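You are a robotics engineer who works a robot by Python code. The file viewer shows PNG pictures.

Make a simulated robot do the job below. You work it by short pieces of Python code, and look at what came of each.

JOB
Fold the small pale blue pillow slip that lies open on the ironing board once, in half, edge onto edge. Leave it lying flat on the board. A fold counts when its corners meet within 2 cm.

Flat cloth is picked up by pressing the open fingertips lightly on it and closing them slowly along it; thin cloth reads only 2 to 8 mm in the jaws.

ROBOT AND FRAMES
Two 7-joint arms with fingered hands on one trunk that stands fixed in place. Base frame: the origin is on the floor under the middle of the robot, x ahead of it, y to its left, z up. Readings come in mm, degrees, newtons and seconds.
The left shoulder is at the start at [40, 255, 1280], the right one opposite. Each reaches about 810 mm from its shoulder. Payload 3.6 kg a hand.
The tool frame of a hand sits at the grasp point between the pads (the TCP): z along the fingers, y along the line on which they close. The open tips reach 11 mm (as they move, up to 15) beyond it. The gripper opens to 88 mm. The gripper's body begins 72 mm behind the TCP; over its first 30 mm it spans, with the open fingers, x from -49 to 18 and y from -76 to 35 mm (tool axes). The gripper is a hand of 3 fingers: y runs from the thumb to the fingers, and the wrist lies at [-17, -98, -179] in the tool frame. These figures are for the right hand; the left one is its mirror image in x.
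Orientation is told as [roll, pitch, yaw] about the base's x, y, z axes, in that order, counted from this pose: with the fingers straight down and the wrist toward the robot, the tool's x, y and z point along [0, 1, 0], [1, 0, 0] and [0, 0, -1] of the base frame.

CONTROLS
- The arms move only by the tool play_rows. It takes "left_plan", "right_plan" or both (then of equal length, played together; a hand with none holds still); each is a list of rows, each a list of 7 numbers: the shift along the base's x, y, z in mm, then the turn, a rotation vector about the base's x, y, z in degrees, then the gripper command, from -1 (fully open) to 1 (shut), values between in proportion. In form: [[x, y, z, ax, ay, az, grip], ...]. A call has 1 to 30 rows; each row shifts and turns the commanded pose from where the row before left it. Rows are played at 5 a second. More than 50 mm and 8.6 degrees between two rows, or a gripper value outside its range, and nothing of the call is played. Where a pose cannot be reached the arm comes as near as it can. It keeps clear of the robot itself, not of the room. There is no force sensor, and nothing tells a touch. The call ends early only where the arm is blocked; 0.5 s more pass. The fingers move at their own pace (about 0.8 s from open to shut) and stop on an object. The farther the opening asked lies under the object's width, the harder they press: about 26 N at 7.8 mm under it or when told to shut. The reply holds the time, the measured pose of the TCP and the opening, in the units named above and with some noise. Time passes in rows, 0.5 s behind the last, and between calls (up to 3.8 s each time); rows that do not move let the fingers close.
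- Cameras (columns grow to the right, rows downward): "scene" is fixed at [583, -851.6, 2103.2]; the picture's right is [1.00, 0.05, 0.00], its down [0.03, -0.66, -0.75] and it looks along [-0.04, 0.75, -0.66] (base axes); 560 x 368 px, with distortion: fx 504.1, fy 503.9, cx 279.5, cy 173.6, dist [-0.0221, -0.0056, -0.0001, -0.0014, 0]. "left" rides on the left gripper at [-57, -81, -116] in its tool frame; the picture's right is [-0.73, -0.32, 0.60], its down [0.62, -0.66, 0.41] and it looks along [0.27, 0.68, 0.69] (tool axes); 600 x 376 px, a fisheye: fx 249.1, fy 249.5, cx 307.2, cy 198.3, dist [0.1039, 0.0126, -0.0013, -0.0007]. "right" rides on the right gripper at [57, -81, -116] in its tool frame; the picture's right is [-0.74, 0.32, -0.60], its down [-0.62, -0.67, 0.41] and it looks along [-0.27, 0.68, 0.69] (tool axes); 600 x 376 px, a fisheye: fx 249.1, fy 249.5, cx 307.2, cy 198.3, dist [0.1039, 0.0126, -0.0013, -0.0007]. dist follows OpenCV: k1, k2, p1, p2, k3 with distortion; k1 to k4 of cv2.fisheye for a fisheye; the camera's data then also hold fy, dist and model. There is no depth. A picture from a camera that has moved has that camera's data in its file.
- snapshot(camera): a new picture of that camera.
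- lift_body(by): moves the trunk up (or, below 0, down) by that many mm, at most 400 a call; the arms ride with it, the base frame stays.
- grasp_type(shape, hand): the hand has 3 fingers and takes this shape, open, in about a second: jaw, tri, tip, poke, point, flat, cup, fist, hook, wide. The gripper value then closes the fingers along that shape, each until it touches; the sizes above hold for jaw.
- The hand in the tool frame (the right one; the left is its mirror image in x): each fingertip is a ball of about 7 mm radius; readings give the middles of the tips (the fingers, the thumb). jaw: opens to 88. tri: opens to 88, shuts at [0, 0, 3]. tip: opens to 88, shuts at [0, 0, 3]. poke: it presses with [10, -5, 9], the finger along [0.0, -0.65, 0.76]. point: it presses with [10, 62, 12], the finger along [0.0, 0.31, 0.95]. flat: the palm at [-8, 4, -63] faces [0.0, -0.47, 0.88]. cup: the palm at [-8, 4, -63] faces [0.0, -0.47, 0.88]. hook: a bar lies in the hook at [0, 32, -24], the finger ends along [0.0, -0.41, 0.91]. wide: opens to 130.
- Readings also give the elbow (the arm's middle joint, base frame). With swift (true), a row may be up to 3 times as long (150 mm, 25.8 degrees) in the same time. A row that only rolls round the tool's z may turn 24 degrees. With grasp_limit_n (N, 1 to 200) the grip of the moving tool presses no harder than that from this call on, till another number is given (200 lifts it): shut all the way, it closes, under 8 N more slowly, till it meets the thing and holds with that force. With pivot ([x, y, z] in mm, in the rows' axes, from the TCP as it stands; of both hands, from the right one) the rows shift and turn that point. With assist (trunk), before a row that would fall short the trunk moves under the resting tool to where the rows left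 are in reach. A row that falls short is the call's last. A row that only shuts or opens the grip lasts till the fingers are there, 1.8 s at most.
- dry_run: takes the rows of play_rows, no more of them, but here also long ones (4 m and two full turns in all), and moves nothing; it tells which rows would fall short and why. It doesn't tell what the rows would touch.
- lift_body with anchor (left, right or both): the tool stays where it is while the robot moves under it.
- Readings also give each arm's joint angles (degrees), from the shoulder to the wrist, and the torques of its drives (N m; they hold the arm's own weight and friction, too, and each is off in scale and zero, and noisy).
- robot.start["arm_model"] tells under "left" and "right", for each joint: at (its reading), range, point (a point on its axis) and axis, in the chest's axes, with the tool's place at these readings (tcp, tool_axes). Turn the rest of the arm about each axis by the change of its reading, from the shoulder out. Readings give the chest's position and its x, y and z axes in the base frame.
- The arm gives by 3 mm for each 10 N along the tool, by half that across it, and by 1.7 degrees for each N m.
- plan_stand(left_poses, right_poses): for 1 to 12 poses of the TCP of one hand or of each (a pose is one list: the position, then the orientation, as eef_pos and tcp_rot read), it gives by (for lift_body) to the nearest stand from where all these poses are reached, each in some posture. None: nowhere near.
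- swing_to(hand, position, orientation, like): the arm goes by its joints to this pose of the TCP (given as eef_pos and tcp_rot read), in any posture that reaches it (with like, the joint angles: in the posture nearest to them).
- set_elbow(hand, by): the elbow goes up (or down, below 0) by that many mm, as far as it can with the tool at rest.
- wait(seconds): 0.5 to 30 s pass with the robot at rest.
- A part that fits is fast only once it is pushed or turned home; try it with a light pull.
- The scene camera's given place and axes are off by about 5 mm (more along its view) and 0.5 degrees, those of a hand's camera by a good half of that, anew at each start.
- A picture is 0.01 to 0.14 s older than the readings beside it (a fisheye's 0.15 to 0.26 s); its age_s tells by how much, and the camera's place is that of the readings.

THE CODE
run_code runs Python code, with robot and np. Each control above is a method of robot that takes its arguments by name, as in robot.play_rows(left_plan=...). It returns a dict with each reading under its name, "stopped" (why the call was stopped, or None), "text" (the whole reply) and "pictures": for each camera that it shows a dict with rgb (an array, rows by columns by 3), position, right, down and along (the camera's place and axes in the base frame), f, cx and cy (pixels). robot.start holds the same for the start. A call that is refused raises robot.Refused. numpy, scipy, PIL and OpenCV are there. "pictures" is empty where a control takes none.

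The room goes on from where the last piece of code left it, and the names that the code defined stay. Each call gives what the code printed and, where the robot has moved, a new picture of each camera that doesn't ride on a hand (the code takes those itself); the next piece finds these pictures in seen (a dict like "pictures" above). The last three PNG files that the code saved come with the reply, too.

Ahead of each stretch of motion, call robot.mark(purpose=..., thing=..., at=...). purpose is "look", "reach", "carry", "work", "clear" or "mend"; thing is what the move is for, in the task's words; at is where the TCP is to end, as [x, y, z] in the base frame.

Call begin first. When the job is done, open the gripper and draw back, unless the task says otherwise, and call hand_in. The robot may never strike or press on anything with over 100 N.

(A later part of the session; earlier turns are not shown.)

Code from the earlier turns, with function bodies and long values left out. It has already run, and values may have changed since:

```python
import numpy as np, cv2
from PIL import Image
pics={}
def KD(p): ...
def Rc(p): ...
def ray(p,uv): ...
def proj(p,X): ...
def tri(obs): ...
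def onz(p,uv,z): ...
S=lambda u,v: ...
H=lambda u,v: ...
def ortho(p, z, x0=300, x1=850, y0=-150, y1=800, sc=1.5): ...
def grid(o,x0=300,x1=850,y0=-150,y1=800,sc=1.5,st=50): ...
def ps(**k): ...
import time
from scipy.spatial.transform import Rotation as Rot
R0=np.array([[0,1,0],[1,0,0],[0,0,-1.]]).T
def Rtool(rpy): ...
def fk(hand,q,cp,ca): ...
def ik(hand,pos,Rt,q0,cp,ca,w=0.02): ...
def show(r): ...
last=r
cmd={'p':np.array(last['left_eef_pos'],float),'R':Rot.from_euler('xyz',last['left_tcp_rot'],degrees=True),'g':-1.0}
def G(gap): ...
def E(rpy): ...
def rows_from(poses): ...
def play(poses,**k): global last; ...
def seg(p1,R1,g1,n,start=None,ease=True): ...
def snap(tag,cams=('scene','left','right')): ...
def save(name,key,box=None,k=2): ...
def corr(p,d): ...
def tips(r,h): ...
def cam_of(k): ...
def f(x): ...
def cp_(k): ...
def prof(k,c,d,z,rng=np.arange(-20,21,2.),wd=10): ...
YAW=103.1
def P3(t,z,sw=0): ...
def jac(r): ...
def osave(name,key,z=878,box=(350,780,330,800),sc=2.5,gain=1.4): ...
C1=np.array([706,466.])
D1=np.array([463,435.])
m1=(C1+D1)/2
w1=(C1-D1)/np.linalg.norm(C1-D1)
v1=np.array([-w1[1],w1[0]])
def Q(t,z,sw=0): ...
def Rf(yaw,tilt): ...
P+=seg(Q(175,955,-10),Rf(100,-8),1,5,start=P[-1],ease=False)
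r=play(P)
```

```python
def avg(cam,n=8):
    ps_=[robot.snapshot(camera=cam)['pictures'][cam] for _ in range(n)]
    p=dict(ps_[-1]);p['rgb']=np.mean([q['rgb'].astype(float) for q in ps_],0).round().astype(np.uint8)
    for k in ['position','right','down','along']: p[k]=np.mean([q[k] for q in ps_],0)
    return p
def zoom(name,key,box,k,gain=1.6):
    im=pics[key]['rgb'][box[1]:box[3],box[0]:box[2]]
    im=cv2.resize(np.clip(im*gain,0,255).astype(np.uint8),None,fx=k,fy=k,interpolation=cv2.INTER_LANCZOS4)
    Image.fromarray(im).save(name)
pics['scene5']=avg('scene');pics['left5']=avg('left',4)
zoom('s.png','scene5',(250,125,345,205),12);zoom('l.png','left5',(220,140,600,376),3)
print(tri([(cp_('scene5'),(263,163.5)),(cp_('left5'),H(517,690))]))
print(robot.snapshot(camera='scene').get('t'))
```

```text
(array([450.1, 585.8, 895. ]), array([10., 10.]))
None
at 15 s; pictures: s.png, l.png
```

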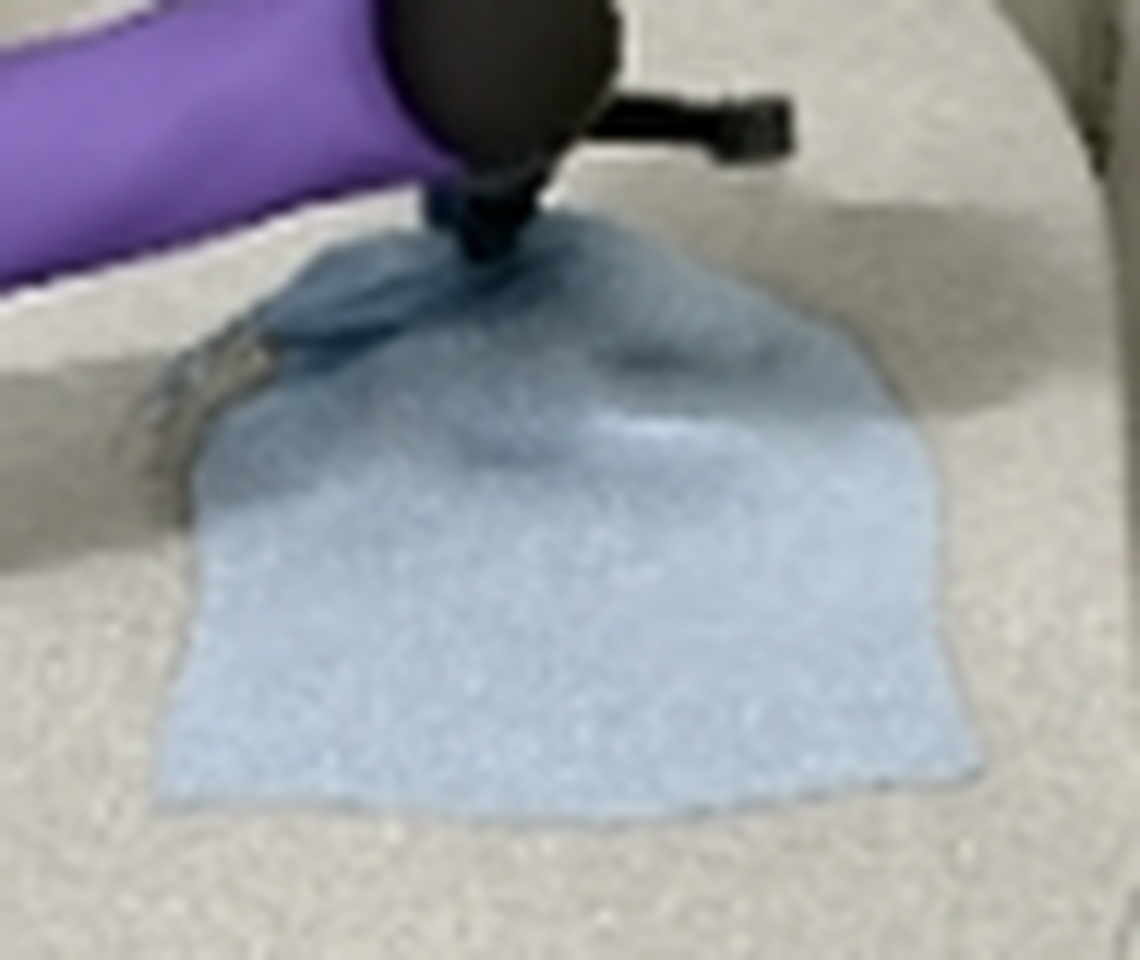

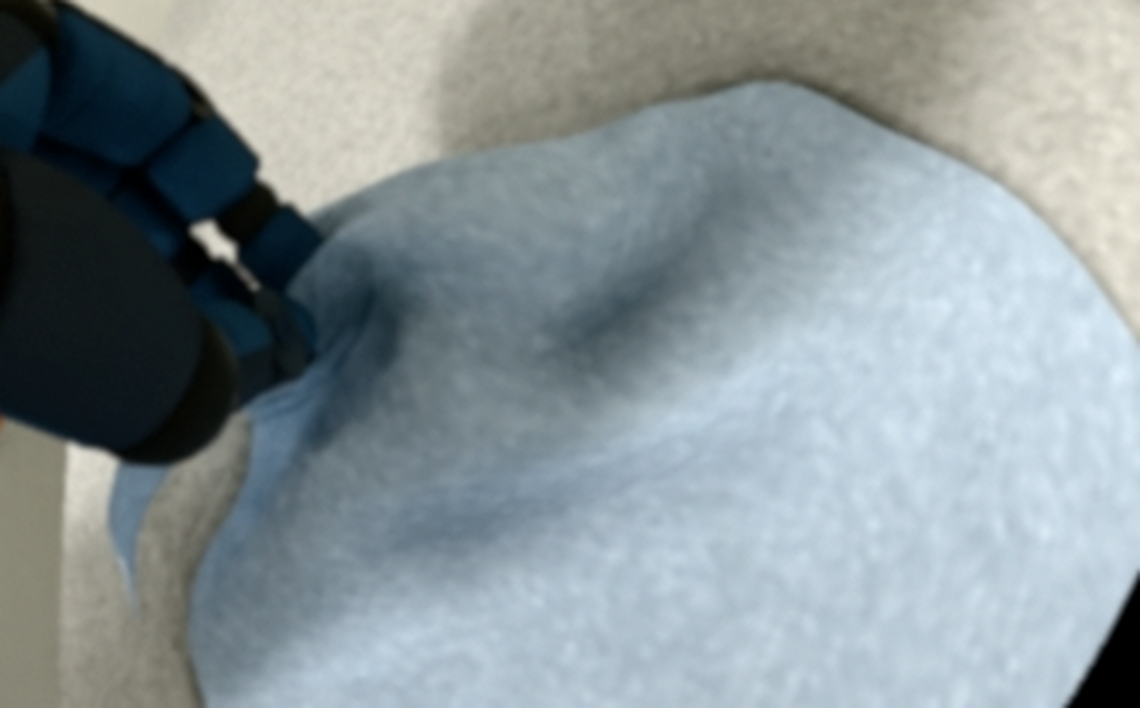

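```python
open('cs.py','w').write('''
import numpy as np, scipy.sparse as sp, cv2, copy
from scipy.linalg import cho_factor, cho_solve
g=9810.
def cpt(p,a,b,c):
    ab=b-a;ac=c-a;ap=p-a
    d00=(ab*ab).sum(1);d01=(ab*ac).sum(1);d11=(ac*ac).sum(1);d20=(ap*ab).sum(1);d21=(ap*ac).sum(1)
    den=d00*d11-d01*d01;v=(d11*d20-d01*d21)/den;w=(d00*d21-d01*d20)/den
    B=np.stack([1-v-w,v,w],1);out=(B<0).any(1)
    if out.any():
        P=p[out];V=[a[out],b[out],c[out]];best=np.full(len(P),1e18);Bo=np.zeros((len(P),3))
        for i in range(3):
            j=(i+1)%3;e=V[j]-V[i];t=np.clip(((P-V[i])*e).sum(1)/(e*e).sum(1),0,1)
            d=((V[i]+t[:,None]*e-P)**2).sum(1);m=d<best;best[m]=d[m];Bo[m]=0;Bo[m,i]=1-t[m];Bo[m,j]=t[m]
        B[out]=Bo
    return B
class Cloth:
    # material coords: s across (0 near .. W far), t along (0 CD .. L AB)
    def __init__(S,nx,ny,c,diag=0,om=600,mu=0.6,muc=0.5,jit=0,seed=0,W=248,L=298,th=3.6):
        S.nx,S.ny,S.W,S.L,S.mu,S.muc,S.th=nx,ny,W,L,mu,muc,th
        s,t=np.meshgrid(np.linspace(0,W,nx),np.linspace(0,L,ny),indexing='ij')
        S.uv=np.c_[s.ravel(),t.ravel()];rg=np.random.default_rng(seed)
        S.corn=[ny-1,nx*ny-1,(nx-1)*ny,0]
        J=rg.normal(size=S.uv.shape)*jit;J[S.corn]=0;S.uv=S.uv+J
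        T=[]
        for i in range(nx-1):
            for j in range(ny-1):
                a,b,c_,d=i*ny+j,(i+1)*ny+j,(i+1)*ny+j+1,i*ny+j+1
                k=diag if diag<2 else (i+j)%2
                T+=[(a,b,c_),(a,c_,d)] if k==0 else [(a,b,d),(b,c_,d)]
        S.T=T=np.array(T);N=S.N=nx*ny;ed={}
        for tr in T:
            for k in range(3): ed.setdefault(tuple(sorted((tr[k],tr[(k+1)%3]))),[]).append(tr[(k+2)%3])
        S.E=np.array(list(ed));S.l=np.linalg.norm(S.uv[S.E[:,0]]-S.uv[S.E[:,1]],axis=1)
        S.m=W*L/N;S.k=S.m*om**2;Q=np.zeros((N,N));X=S.uv
        cr=lambda a,b:abs(a[0]*b[1]-a[1]*b[0])
        cot=lambda a,b:a@b/cr(a,b)
        for (i,j),o in ed.items():
            if len(o)<2: continue
            e0=X[j]-X[i];e1=X[o[0]]-X[i];e2=X[o[1]]-X[i];e3=X[o[0]]-X[j];e4=X[o[1]]-X[j]
            c1,c2,c3,c4=cot(e0,e1),cot(e0,e2),cot(-e0,e3),cot(-e0,e4)
            K=np.array([c3+c4,c1+c2,-c1-c3,-c2-c4]);A=(cr(e0,e1)+cr(e0,e2))/2;ix=[i,j,o[0],o[1]]
            Q[np.ix_(ix,ix)]+=np.outer(K,K)/A*g*c**3
        S.Q=Q;S.Q3=np.kron(Q,np.eye(3))
        S.PI=np.r_[np.c_[np.arange(N),np.arange(N)],S.E]
        S.ok=~((S.PI[:,None,:,None]==T[None,:,None,:]).any((2,3)))
        S.x=np.c_[S.uv,np.zeros(N)];S.v=np.zeros((N,3));S.rad=S.l.max()*0.62+th+3
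    def bary(S,st):
        T=S.T;U=np.c_[S.uv,np.zeros(S.N)];p=np.tile([*st,0.],(len(T),1))
        B=cpt(p,U[T[:,0]],U[T[:,1]],U[T[:,2]]);d=np.linalg.norm((B[:,:,None]*U[T]).sum(1)-p,axis=1);i=d.argmin()
        return T[i],B[i]
    def at(S,b): return b[1]@S.x[b[0]]
    def step(S,att=(),sph=(),h=0.01,it=3):
        N=S.N;x0=S.x;xt=x0+h*S.v*0.97;xt[:,2]-=g*h*h;T=S.T
        P=x0[S.PI].mean(1);C=x0[T].mean(1)
        d2=(P*P).sum(1)[:,None]+(C*C).sum(1)[None]-2*P@C.T
        pi,ti=np.nonzero((d2<S.rad**2)&S.ok);t=T[ti]
        B=cpt(P[pi],x0[t[:,0]],x0[t[:,1]],x0[t[:,2]]);dv=P[pi]-(B[:,:,None]*x0[t]).sum(1);d=np.linalg.norm(dv,axis=1)+1e-9
        m=d<S.th+2.5
        I=[np.c_[S.PI[pi[m]],t[m]]];Wt=[np.c_[np.full((m.sum(),2),.5),-B[m]]];n=[dv[m]/d[m,None]];d0=[d[m]-S.th];mu=[np.full(m.sum(),S.muc)];kc=[np.full(m.sum(),S.m*150.**2)];uo=[np.zeros((m.sum(),3))]
        gi=np.nonzero(x0[:,2]<4)[0];k=len(gi)
        I.append(np.tile(gi[:,None],(1,5)));Wt.append(np.tile([1.,0,0,0,0],(k,1)));n.append(np.tile([0,0,1.],(k,1)));d0.append(x0[gi,2]);mu.append(np.full(k,S.mu));kc.append(np.full(k,S.m*400.**2));uo.append(np.zeros((k,3)))
        for (c0,c1,r,mf) in sph:
            p=np.tile(c0,(len(T),1));B=cpt(p,x0[T[:,0]],x0[T[:,1]],x0[T[:,2]]);dv=(B[:,:,None]*x0[T]).sum(1)-p;d=np.linalg.norm(dv,axis=1)+1e-9;m=d<r+S.th/2+3;k=m.sum()
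            I.append(np.c_[T[m],T[m][:,:2]]);Wt.append(np.c_[B[m],np.zeros((k,2))]);n.append(dv[m]/d[m,None]);d0.append(d[m]-r-S.th/2);mu.append(np.full(k,mf));kc.append(np.full(k,S.m*150.**2));uo.append(np.tile(c1-c0,(k,1)))
        I,Wt,n,d0,mu,kc,uo=map(np.concatenate,(I,Wt,n,d0,mu,kc,uo))
        x=x0+h*S.v*0.9;E=S.E;ar=np.arange(3);nn=n[:,:,None]*n[:,None,:]
        def idx(I): 
            r=(3*I[:,:,None]+ar).reshape(len(I),-1);return (r[:,:,None]*3*N+r[:,None,:]).ravel()
        iE=idx(E);iC=idx(I);sg=np.array([[1,-1],[-1,1.]]);WW=Wt[:,:,None]*Wt[:,None,:]
        for _ in range(it):
            G=S.m*(x-xt)/h**2+S.Q@x
            e=x[E[:,0]]-x[E[:,1]];l=np.linalg.norm(e,axis=1);e/=l[:,None];f=S.k*(l-S.l)
            np.add.at(G,E[:,0],f[:,None]*e);np.add.at(G,E[:,1],-f[:,None]*e)
            ee=e[:,:,None]*e[:,None,:];K=S.k*ee+(np.abs(f)/l)[:,None,None]*(np.eye(3)-ee)
            Hm=np.bincount(iE,(sg[None,:,None,:,None]*K[:,None,:,None,:]).ravel(),9*N*N)
            u=(Wt[:,:,None]*(x-x0)[I]).sum(1)-uo;un=(u*n).sum(1);gap=d0+un;act=gap<0.02;fn=kc*np.maximum(-gap,0)
            ut=u-un[:,None]*n;fn0=kc*np.maximum(-d0,0);kf=mu*fn0/np.maximum(np.linalg.norm(ut,axis=1),0.02)
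            F=-fn[:,None]*n+kf[:,None]*ut
            np.add.at(G,I.ravel(),(Wt[:,:,None]*F[:,None,:]).reshape(-1,3))
            K=(kc*act)[:,None,None]*nn+kf[:,None,None]*(np.eye(3)-nn)
            Hm+=np.bincount(iC,(WW[:,:,None,:,None]*K[:,None,:,None,:]).ravel(),9*N*N)
            Hm=Hm.reshape(3*N,3*N)+S.Q3;Hm[np.diag_indices(3*N)]+=S.m/h**2
            for (ix,b),p,ka in att:
                ka=ka*S.k;G[ix]+=ka*b[:,None]*(b@x[ix]-p);r=(3*ix[:,None]+ar).ravel();Hm[np.ix_(r,r)]+=ka*np.kron(np.outer(b,b),np.eye(3))
            dx=-cho_solve(cho_factor(Hm,check_finite=False,overwrite_a=True),G.ravel(),check_finite=False).reshape(N,3)
            x=x+dx*min(1,3/np.abs(dx).max())
        S.v=(x-x0)/h;S.x=x
def draw(S,pr,dep,size,bg=None):
    im=np.full((size[1],size[0],3),200,np.uint8) if bg is None else bg.copy()
    x=S.x;T=S.T;uv=pr(x);nr=np.cross(x[T[:,1]]-x[T[:,0]],x[T[:,2]]-x[T[:,0]]);nr/=np.linalg.norm(nr,axis=1)[:,None]
    for i in np.argsort(-dep(x[T].mean(1))):
        p=uv[T[i]];a=(p[1,0]-p[0,0])*(p[2,1]-p[0,1])-(p[1,1]-p[0,1])*(p[2,0]-p[0,0])
        col=np.array([130,160,230] if a<0 else [230,170,110])*(0.45+0.55*abs(nr[i]@[.2,.3,.93]))
        cv2.fillPoly(im,[p.astype(np.int32)],tuple(map(int,col)));cv2.polylines(im,[p.astype(np.int32)],True,(70,70,70),1)
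    for k,c in zip('ABCD',S.corn): cv2.putText(im,k,tuple(uv[c].astype(int)),0,0.5,(255,0,0),2)
    return im
''')
import cs,importlib,copy;importlib.reload(cs)
Z0=876.
def newcloth(**k):
    c=cs.Cloth(**k)
    c.x=np.c_[D1+c.uv[:,:1]*w1+c.uv[:,1:]*v1,np.zeros(c.N)];return c
def pinch(c,ta=252,sa=124,hh=18):
    b=[c.bary((sa,ta)),c.bary((sa,ta-hh)),c.bary((sa-10,ta+hh)),c.bary((sa+10,ta+hh))]
    loc=np.array([[0,4,-hh+3],[0,2.2,3],[10,5.8,3],[-10,5.8,3.]])
    p0=np.array([c.at(q) for q in b]);p1=np.array([538.5,655.7,891.6-Z0])+loc@Rtool([0,0,103.4]).T
    n=80
    for i in range(n):
        a=(i+1)/n;p=p0+(p1-p0)*a;p[:,2]=p0[:,2]+(p1-p0)[:,2]*np.sqrt(1-(1-a)**2)
        c.step([(b[j],p[j],1.0) for j in range(4)])
    c.b,c.loc,c.p,c.R=b,loc,np.array([538.5,655.7,891.6]),E([0,0,103.4])
def move(c,p1,R1,T):
    n=max(1,int(T/0.01));rv=(R1*c.R.inv()).as_rotvec();p0,Ra=c.p,c.R
    for i in range(n):
        a=(i+1)/n;R=(Rot.from_rotvec(rv*a)*Ra).as_matrix()@R0;p=p0+(np.array(p1)-p0)*a-[0,0,Z0]+c.loc@R.T
        c.step([(c.b[j],p[j],1.0) for j in range(len(c.b))])
    c.p,c.R=np.array(p1,float),R1
def vscene(c,key='scene5',k=4):
    p=cp_(key);return cs.draw(c,lambda x:(proj(p,x+[0,0,Z0])-[250,125])*k,lambda x:np.linalg.norm(x+[0,0,Z0]-p['position'],axis=1),(95*k,80*k))
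def vleft(c,key='left5'):
    p=cp_(key);return cs.draw(c,lambda x:proj(p,x+[0,0,Z0])-[220,60],lambda x:np.linalg.norm(x+[0,0,Z0]-p['position'],axis=1),(380,320))
def vtop(c): return cs.draw(c,lambda x:np.c_[780-x[:,1],730-x[:,0]]*0.95,lambda x:-x[:,2],(380,320))
def vside(c): return cs.draw(c,lambda x:np.c_[780-x[:,1],250-x[:,2]]*0.95,lambda x:x[:,0],(380,320))
t0=time.time();ims=[]
for kw in [dict(nx=9,ny=11,c=10),dict(nx=7,ny=8,c=10)]:
    c=newcloth(**kw);pinch(c);a=[vleft(c,'left4')]
    move(c,Q(203,912,-18),Rf(102,0),0.6);move(c,Q(175,956,-10),Rf(100,-8),1.0);move(c,c.p,c.R,0.4)
    ims.append(np.hstack(a+[vscene(c),vleft(c),vtop(c)]));print(time.time()-t0,c.x[c.corn].round())
Image.fromarray(np.vstack(ims)).save('sim.png')
```

```text
5.57558798789978 [[518. 669.  -0.]
 [572. 684.   4.]
 [715. 473.  -0.]
 [474. 413.  -0.]]
8.4953453540802 [[473. 621.  97.]
 [613. 685.  19.]
 [717. 475.  -0.]
 [477. 411.  -0.]]
at 15 s; pictures: sim.png
```

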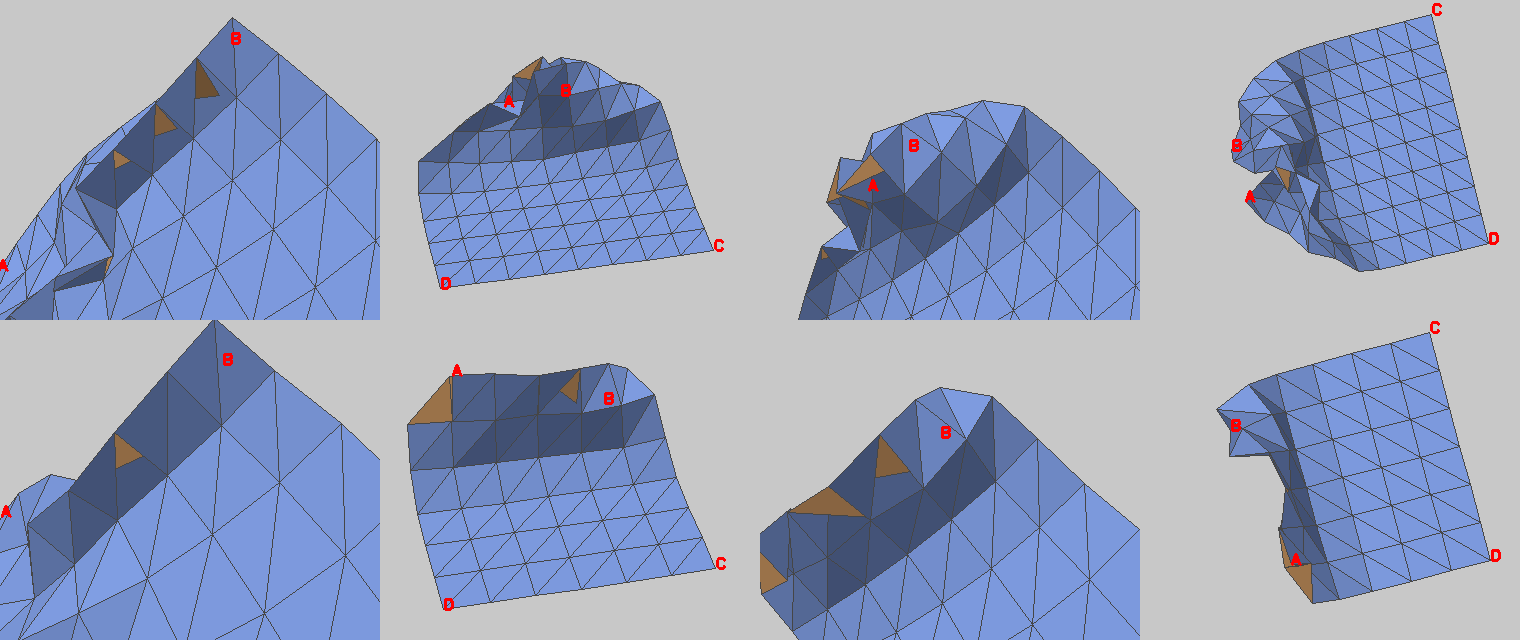

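```python
def real_row():
    a=pics['left4']['rgb'][60:376,220:600];a=np.vstack([a,np.zeros((4,380,3),np.uint8)])
    b=cv2.resize(pics['scene5']['rgb'][125:205,250:345],None,fx=4,fy=4,interpolation=cv2.INTER_CUBIC)
    c=pics['left5']['rgb'][60:376,220:600];c=np.vstack([c,np.zeros((4,380,3),np.uint8)])
    return np.clip(np.hstack([a,b,c,c*0])*1.5,0,255).astype(np.uint8)
t0=time.time();ims=[real_row()];S5={}
for kw in [dict(nx=9,ny=11,c=20,om=200,diag=1),dict(nx=9,ny=11,c=10,om=150,diag=1,jit=3),dict(nx=9,ny=11,c=30,om=200,diag=1,jit=3),dict(nx=11,ny=13,c=20,om=300,diag=1)]:
    c=newcloth(**kw);pinch(c);a=[vleft(c,'left4')]
    move(c,Q(203,912,-18),Rf(102,0),0.6);move(c,Q(175,956,-10),Rf(100,-8),1.0);move(c,c.p,c.R,0.4)
    S5[str(kw)]=c
    ims.append(np.hstack(a+[vscene(c),vleft(c),vtop(c)]));print(round(time.time()-t0),c.x[c.corn].round().tolist())
Image.fromarray(np.vstack(ims)).save('sim.png')
```

```text
5 [[492.0, 696.0, -0.0], [566.0, 700.0, -0.0], [710.0, 469.0, -0.0], [463.0, 433.0, -0.0]]
10 [[494.0, 688.0, -0.0], [572.0, 697.0, -0.0], [710.0, 466.0, -0.0], [463.0, 435.0, -0.0]]
15 [[444.0, 692.0, 46.0], [595.0, 705.0, -0.0], [710.0, 465.0, -0.0], [463.0, 433.0, -0.0]]
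24 [[482.0, 689.0, -0.0], [578.0, 705.0, -0.0], [710.0, 470.0, -0.0], [464.0, 429.0, -0.0]]
at 15 s; pictures: sim.png
```

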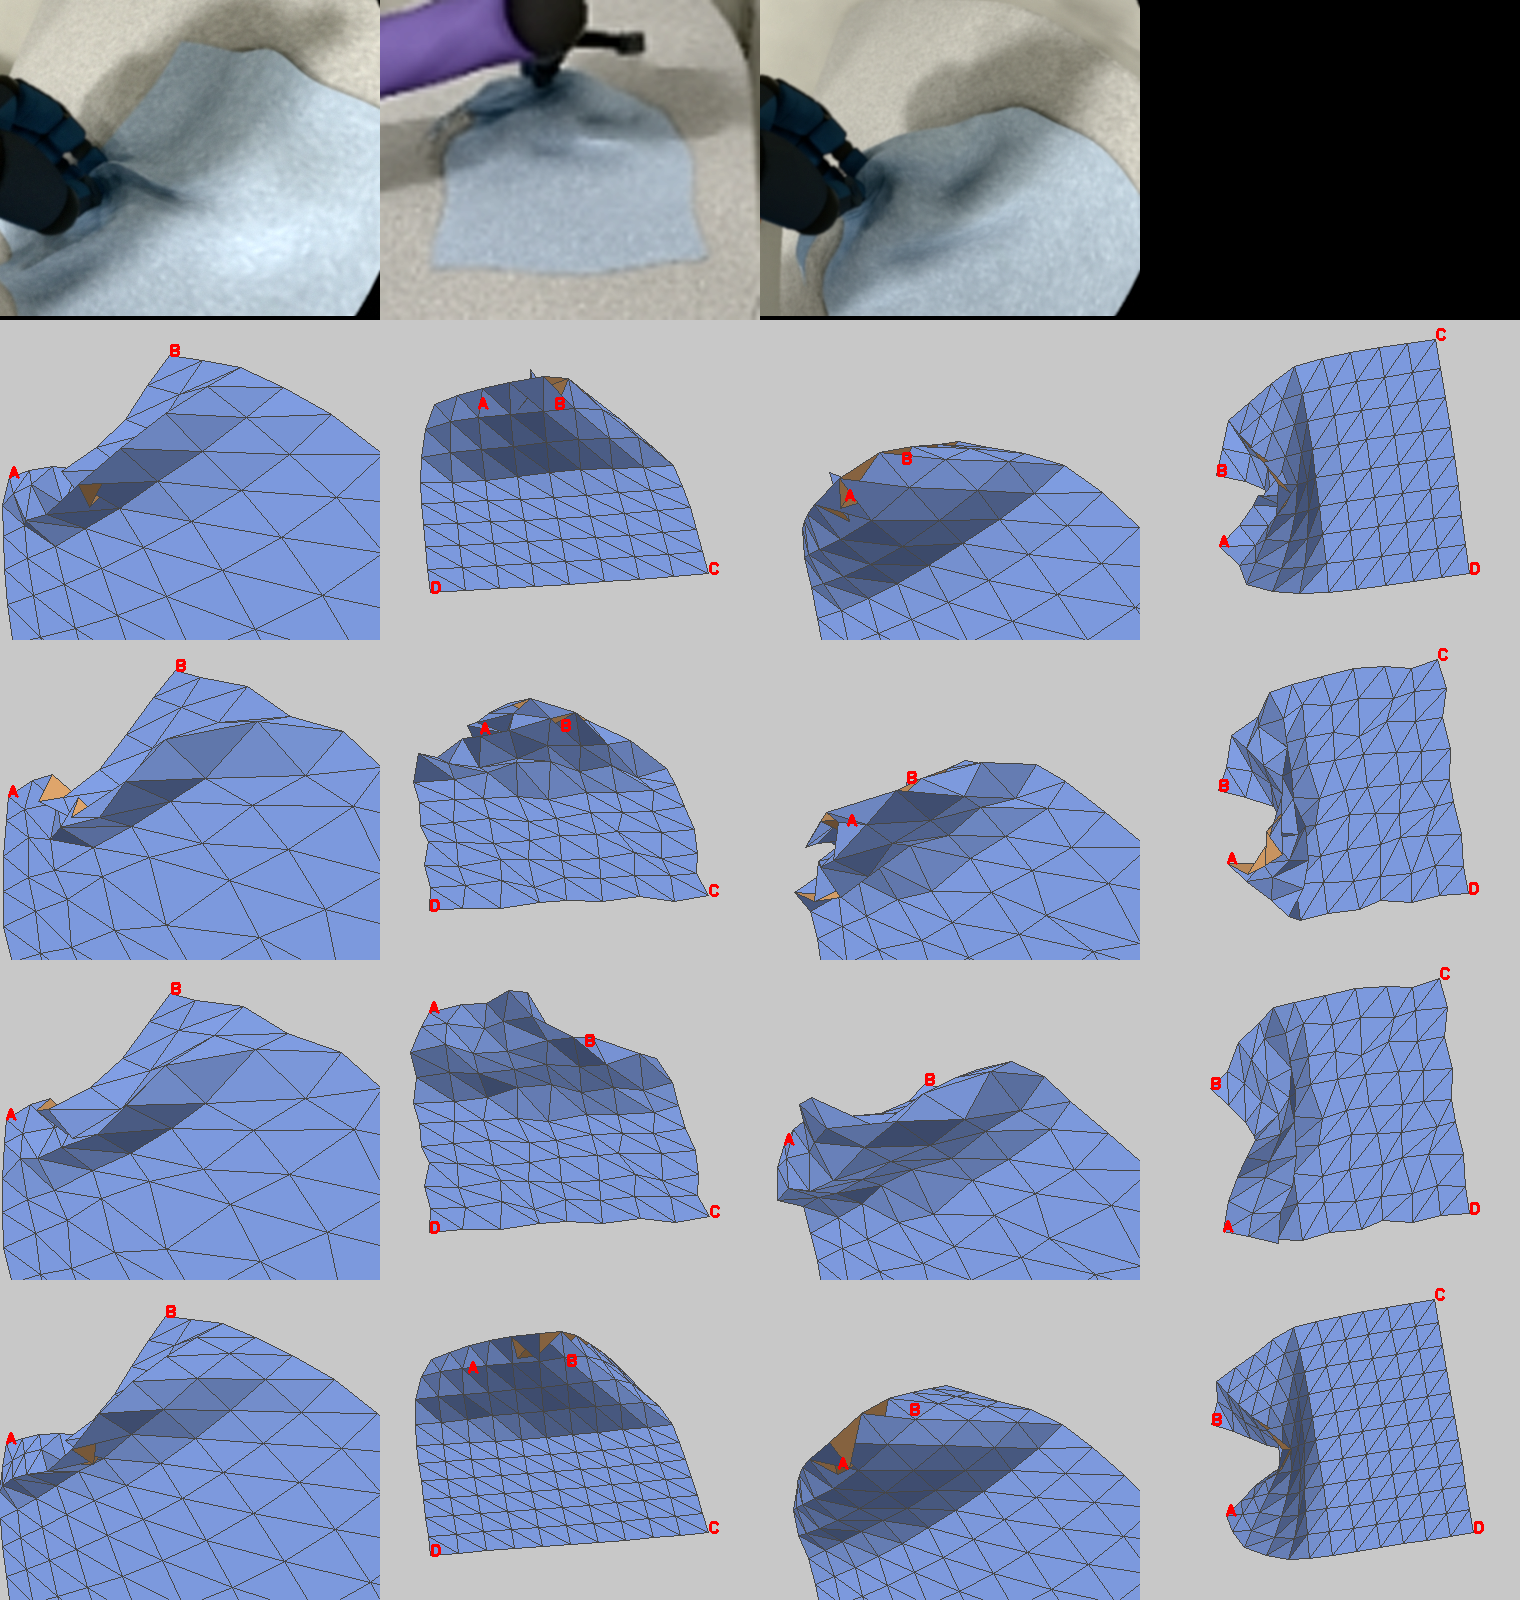

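```python
def free(c,T):
    for i in range(int(T/0.01)): c.step()
def err(c):
    x=c.x[c.corn];return np.linalg.norm(x[0]-x[3]).round(),np.linalg.norm(x[1]-x[2]).round()
trs={'low':[(Q(120,950),Rf(97,-20),1),(Q(55,905),Rf(97,-30),1.2)],
'high':[(Q(130,1010),Rf(97,-30),1),(Q(70,990),Rf(97,-70),1),(Q(20,950),Rf(97,-55),1),(Q(45,908),Rf(97,-35),1)]}
ims=[];t0=time.time()
for k in list(S5)[:3]:
    for n,tr in trs.items():
        c=copy.deepcopy(S5[k]);row=[]
        for i,(p,R,T) in enumerate(tr):
            move(c,p,R,T)
            if i==len(tr)-2: row+=[vside(c)]
        row+=[vtop(c),vside(c)];free(c,0.8);row+=[vtop(c)];ims.append(np.hstack(row));print(k,n,err(c),round(time.time()-t0))
Image.fromarray(np.vstack(ims)).save('sim.png')
```

```text
{'nx': 9, 'ny': 11, 'c': 20, 'om': 200, 'diag': 1} low (np.float64(120.0), np.float64(222.0)) 7
{'nx': 9, 'ny': 11, 'c': 20, 'om': 200, 'diag': 1} high (np.float64(55.0), np.float64(175.0)) 18
{'nx': 9, 'ny': 11, 'c': 10, 'om': 150, 'diag': 1, 'jit': 3} low (np.float64(146.0), np.float64(210.0)) 26
{'nx': 9, 'ny': 11, 'c': 10, 'om': 150, 'diag': 1, 'jit': 3} high (np.float64(66.0), np.float64(161.0)) 41
{'nx': 9, 'ny': 11, 'c': 30, 'om': 200, 'diag': 1, 'jit': 3} low (np.float64(5.0), np.float64(165.0)) 48
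{'nx': 9, 'ny': 11, 'c': 30, 'om': 200, 'diag': 1, 'jit': 3} high (np.float64(66.0), np.float64(176.0)) 61
at 15 s; pictures: sim.png
```

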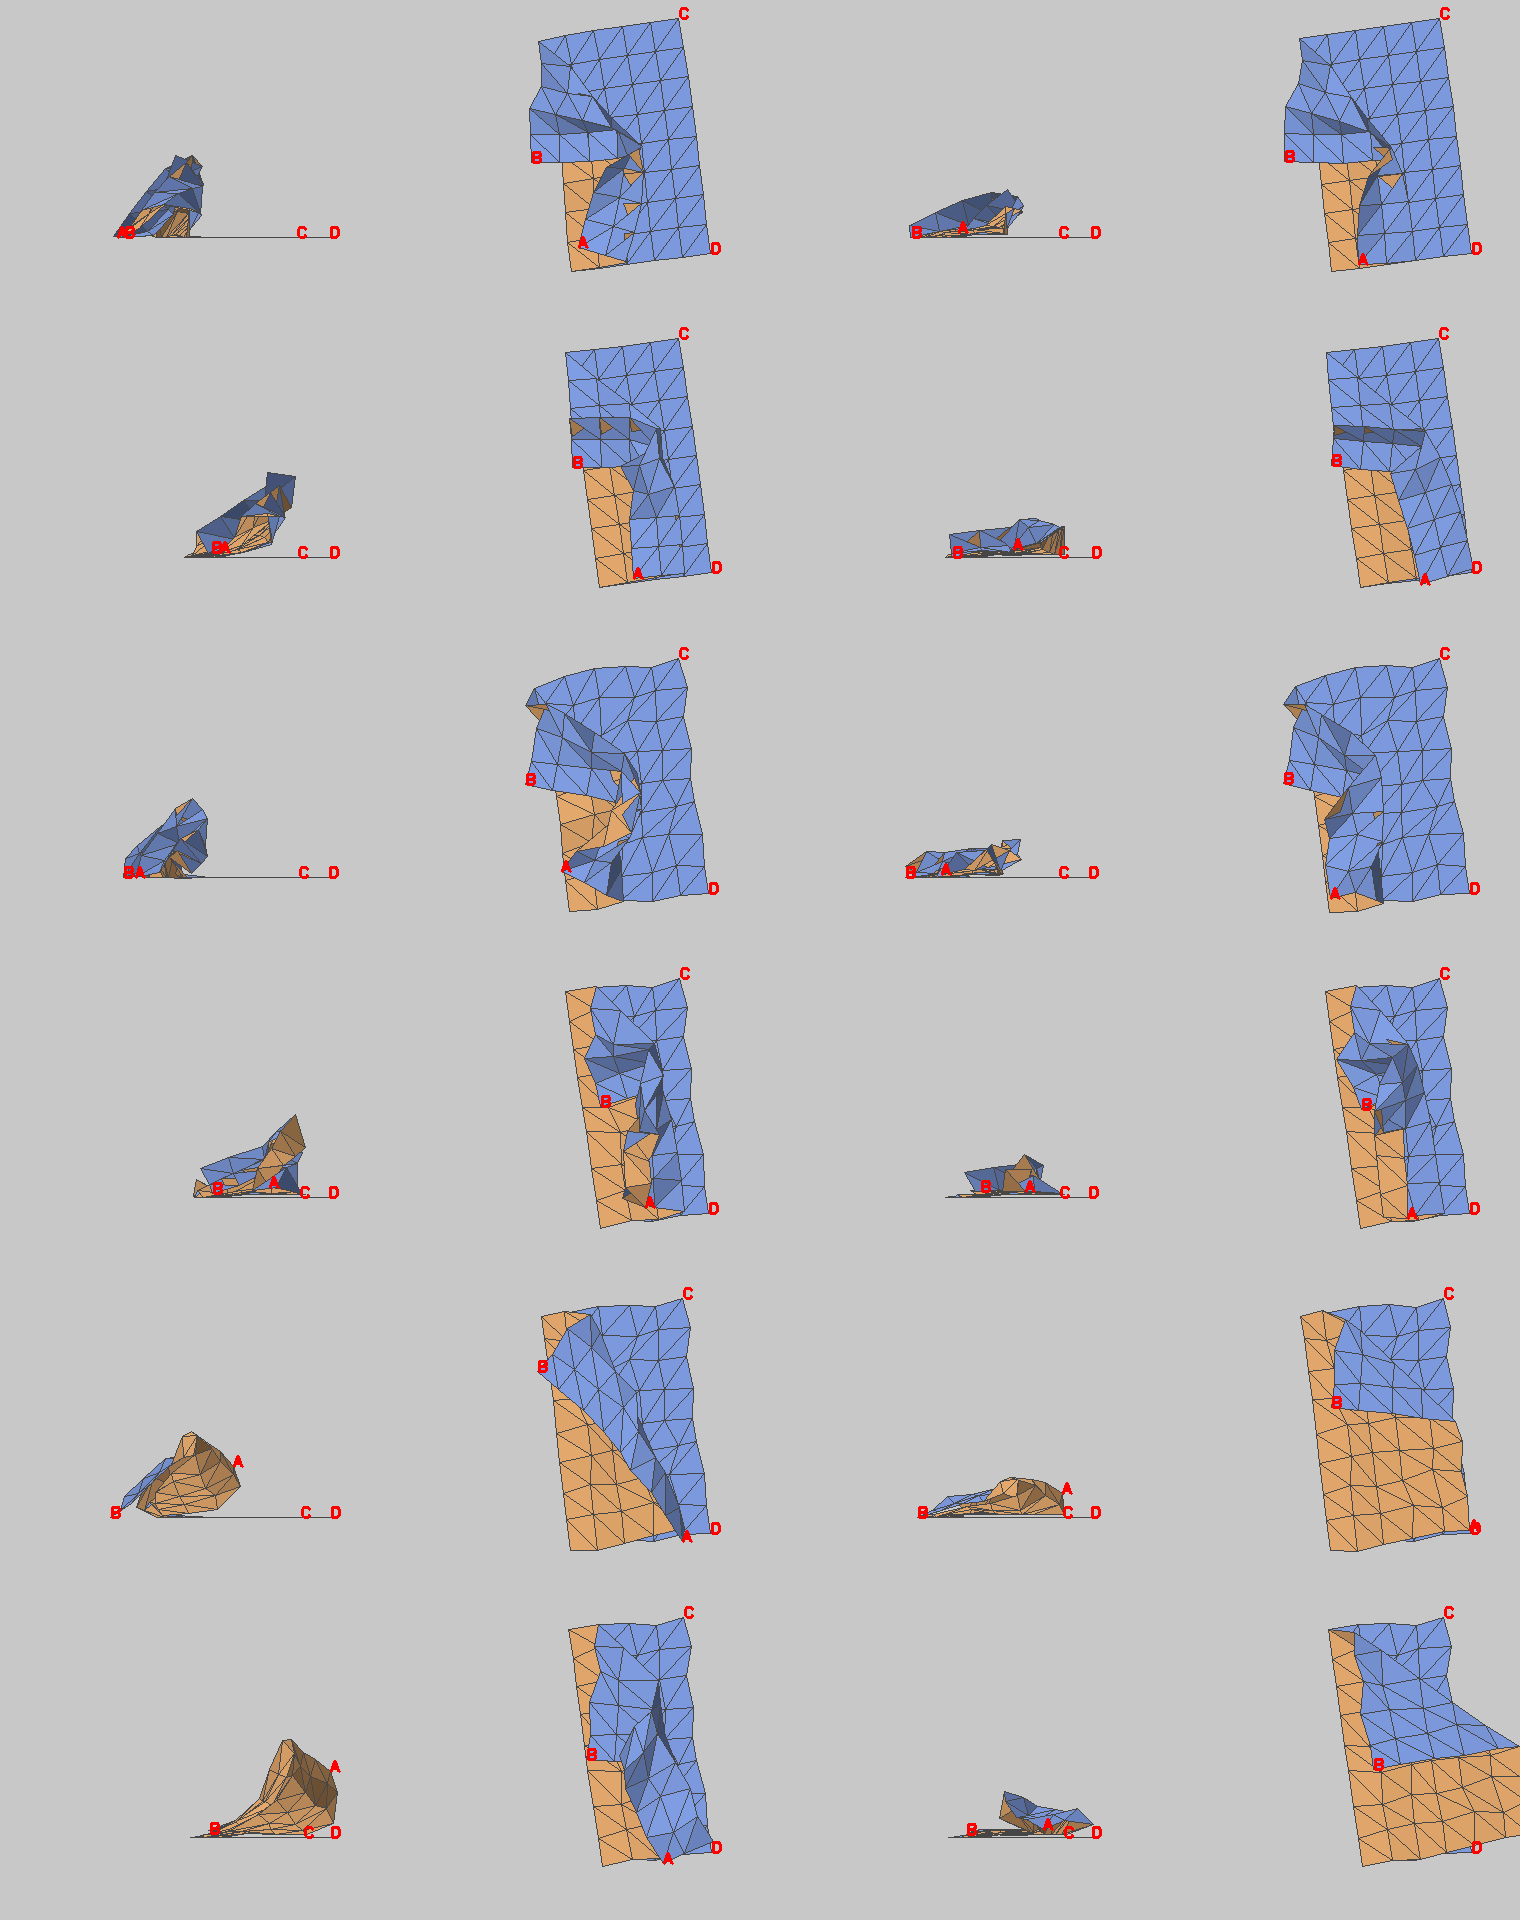

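```python
trE=[(Q(170,1150),Rf(97,0),1.5),(Q(190,1150),Rf(97,0),0.5),(Q(160,1125),Rf(97,0),0.6),(Q(40,1010),Rf(97,0),1.5),(Q(25,985),Rf(97,0),0.4),(Q(110,975),Rf(97,-20),1),(Q(165,950),Rf(97,-30),1),(Q(130,897),Rf(97,-10),1)]
ims=[];t0=time.time()
for k in list(S5)[:3]:
    c=copy.deepcopy(S5[k]);row=[]
    for i,(p,R,T) in enumerate(trE):
        move(c,p,R,T)
        if i in(1,3,5): row+=[vtop(c)]
    row+=[vtop(c)];free(c,0.8);row+=[vtop(c)];ims.append(np.hstack(row));print(k,err(c),round(time.time()-t0))
Image.fromarray(np.vstack(ims)).save('sim.png')
```

```text
{'nx': 9, 'ny': 11, 'c': 20, 'om': 200, 'diag': 1} (np.float64(92.0), np.float64(95.0)) 22
{'nx': 9, 'ny': 11, 'c': 10, 'om': 150, 'diag': 1, 'jit': 3} (np.float64(97.0), np.float64(61.0)) 49
{'nx': 9, 'ny': 11, 'c': 30, 'om': 200, 'diag': 1, 'jit': 3} (np.float64(46.0), np.float64(110.0)) 69
at 15 s; pictures: sim.png
```

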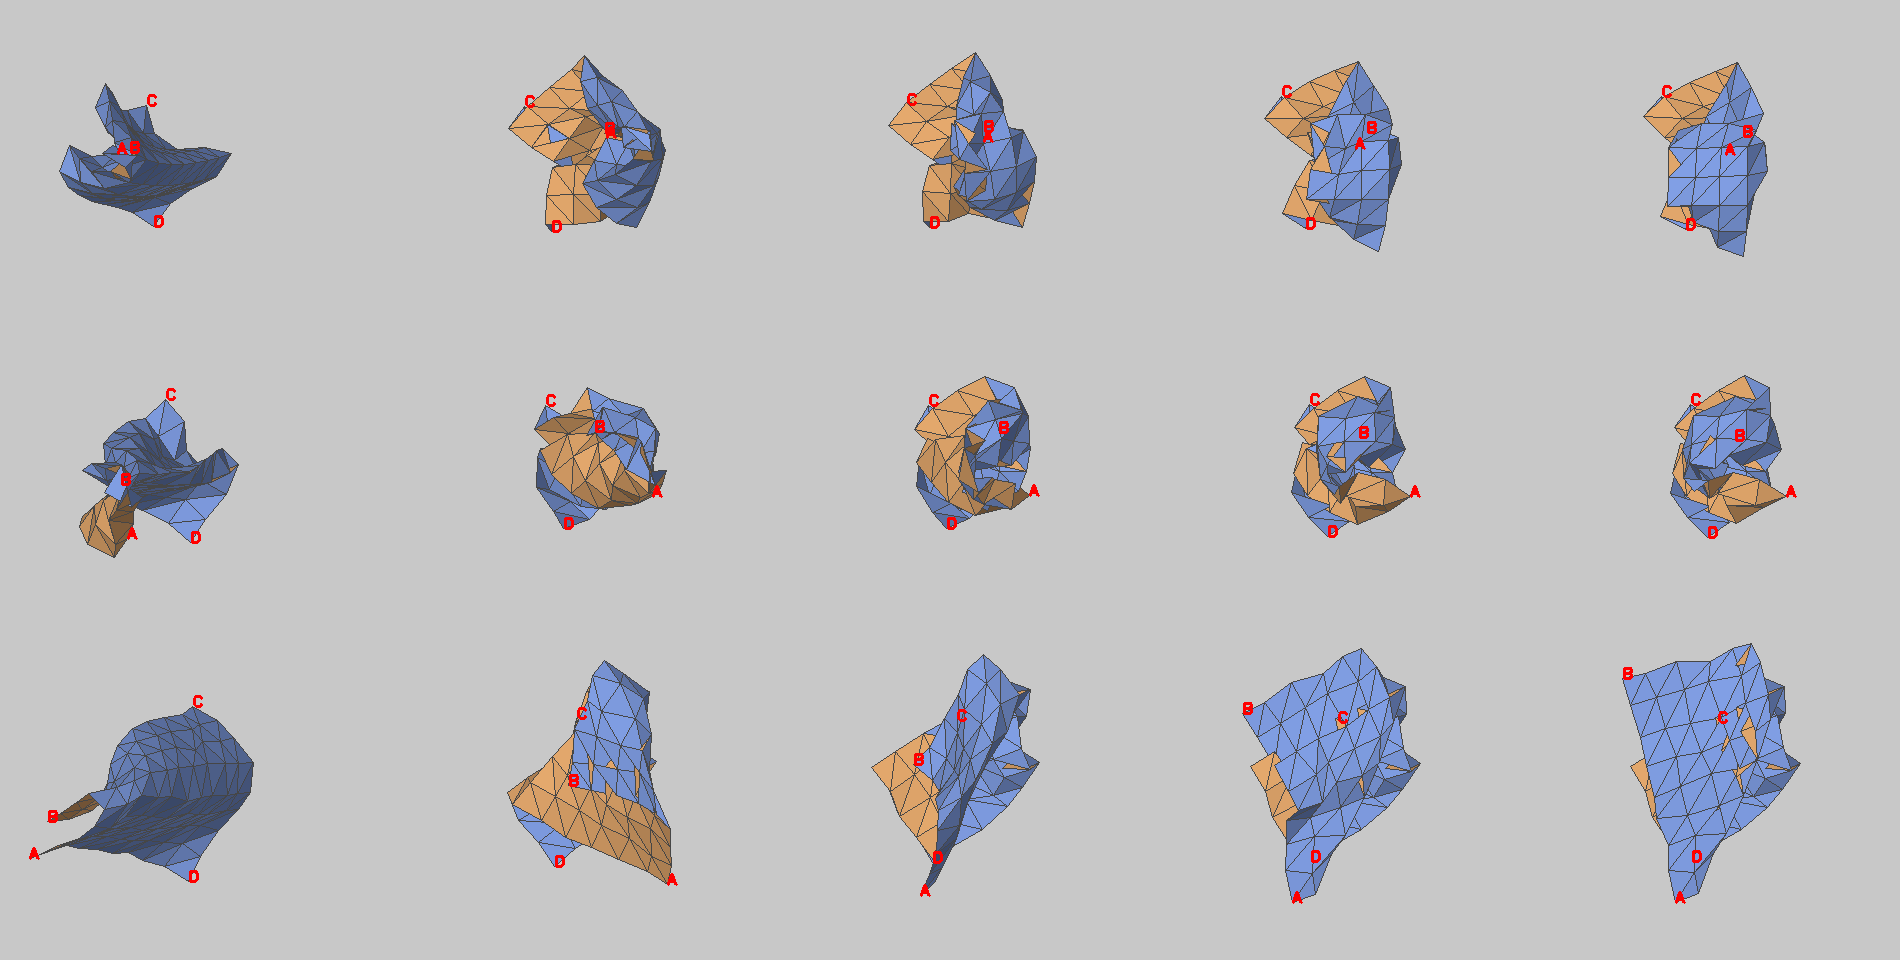

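```python
rp=np.array(last['right_eef_pos']);print(rp,last['right_tcp_rot'],last['chest position'])
def dr(tgt,yaw,tilt=0):
    rv=np.degrees(Rf(yaw,tilt).as_rotvec())
    t=robot.dry_run(right_plan=[list(np.array(tgt)-rp)+list(rv)+[0]])['text'].split('\n')[0]
    return t[:230]
for x,z in [(440,892),(480,1120),(560,980)]:
    for y in [160,200,240]:
        for yaw in [20,45]:
            print(x,y,z,yaw,dr([x,y,z],yaw))
```

```text
[ 404.6   71.6 1113.1] [-0.1, 0.1, 0.0] [43.7, 0.8, 1188.5]
440 160 892 20 every row is in reach
440 160 892 45 every row is in reach
440 200 892 20 every row is in reach
440 200 892 45 every row is in reach
440 240 892 20 right hand would fall short: row 1 (row 1: joint 2 at its end (1 is at the shoulder); short by 18.0 mm and 1.0 degrees; no clear posture reaches the last pose from here; it does with the tool turned by [6.0, 14.0, 0.0] degrees abo
440 240 892 45 every row is in reach
480 160 1120 20 every row is in reach
480 160 1120 45 every row is in reach
480 200 1120 20 every row is in reach
480 200 1120 45 every row is in reach
480 240 1120 20 right hand would fall short: row 1 (row 1: joint 2 at its end (1 is at the shoulder); short by 18.0 mm and 2.0 degrees; no clear posture reaches the last pose from here; it does with the tool turned by [14.0, 5.0, 0.0] degrees abo
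480 240 1120 45 every row is in reach
560 160 980 20 every row is in reach
560 160 980 45 every row is in reach
560 200 980 20 right hand would fall short: row 1 (row 1: joint 2 at its end (1 is at the shoulder); short by 4.0 mm and 0.0 degrees; the last pose is in reach with the trunk moved by -150.0 mm; with assist the robot looks for a place from which
560 200 980 45 every row is in reach
560 240 980 20 right hand would fall short: row 1 (row 1: joint 2 at its end (1 is at the shoulder); short by 52.0 mm and 4.0 degrees; no clear posture reaches the last pose from here; it does with the tool turned by [27.0, -13.0, 0.0] degrees a
560 240 980 45 right hand would fall short: row 1 (row 1: joint 2 at its end (1 is at the shoulder); short by 29.0 mm and 5.0 degrees; no clear posture reaches the last pose from here; it does with the tool turned by [21.0, -21.0, 0.0] degrees a
at 15 s; pictures: scene
```

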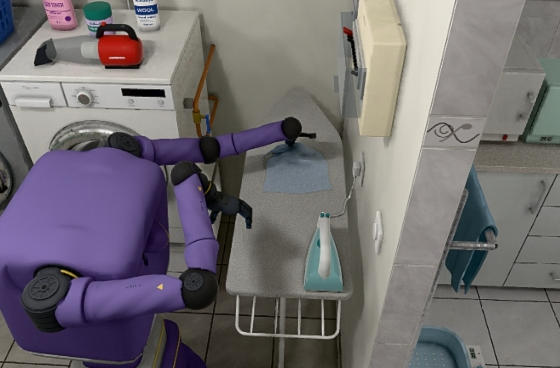

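```python
osave('o1.png','scene5',gain=1.7);osave('o3.png','left5',gain=1.7)
pl=cp_('left5');print(pl['position'])
im=cv2.resize(np.clip(pics['scene5']['rgb'][135:180,250:300]*2.0,0,255).astype(np.uint8),None,fx=20,fy=20,interpolation=cv2.INTER_CUBIC)
for uv,col in [(H(517,690),(255,0,0)),(H(505,625),(0,255,0)),(H(570,690),(255,255,0)),(H(602,570),(255,0,255))]:
    for z in range(878,950,10):
        X=onz(pl,uv,z);q=(proj(cp_('scene5'),X)[0]-[250,135]+.5)*20;cv2.circle(im,tuple(q.astype(int)),4 if z>878 else 8,col,-1)
    print(uv,onz(pl,uv,878).round(),onz(pl,uv,918).round())
Image.fromarray(im).save('z.png')
```

```text
[ 626.31896324  536.39910626 1057.41014871]
(258.25, 344.75) [418. 600. 878.] [464. 586. 918.]
(252.25, 312.25) [407. 638. 878.] [456. 616. 918.]
(284.75, 344.75) [455. 593. 878.] [494. 580. 918.]
(300.75, 284.75) [481. 646. 878.] [514. 621. 918.]
at 15 s; pictures: o1.png, o3.png, z.png
```

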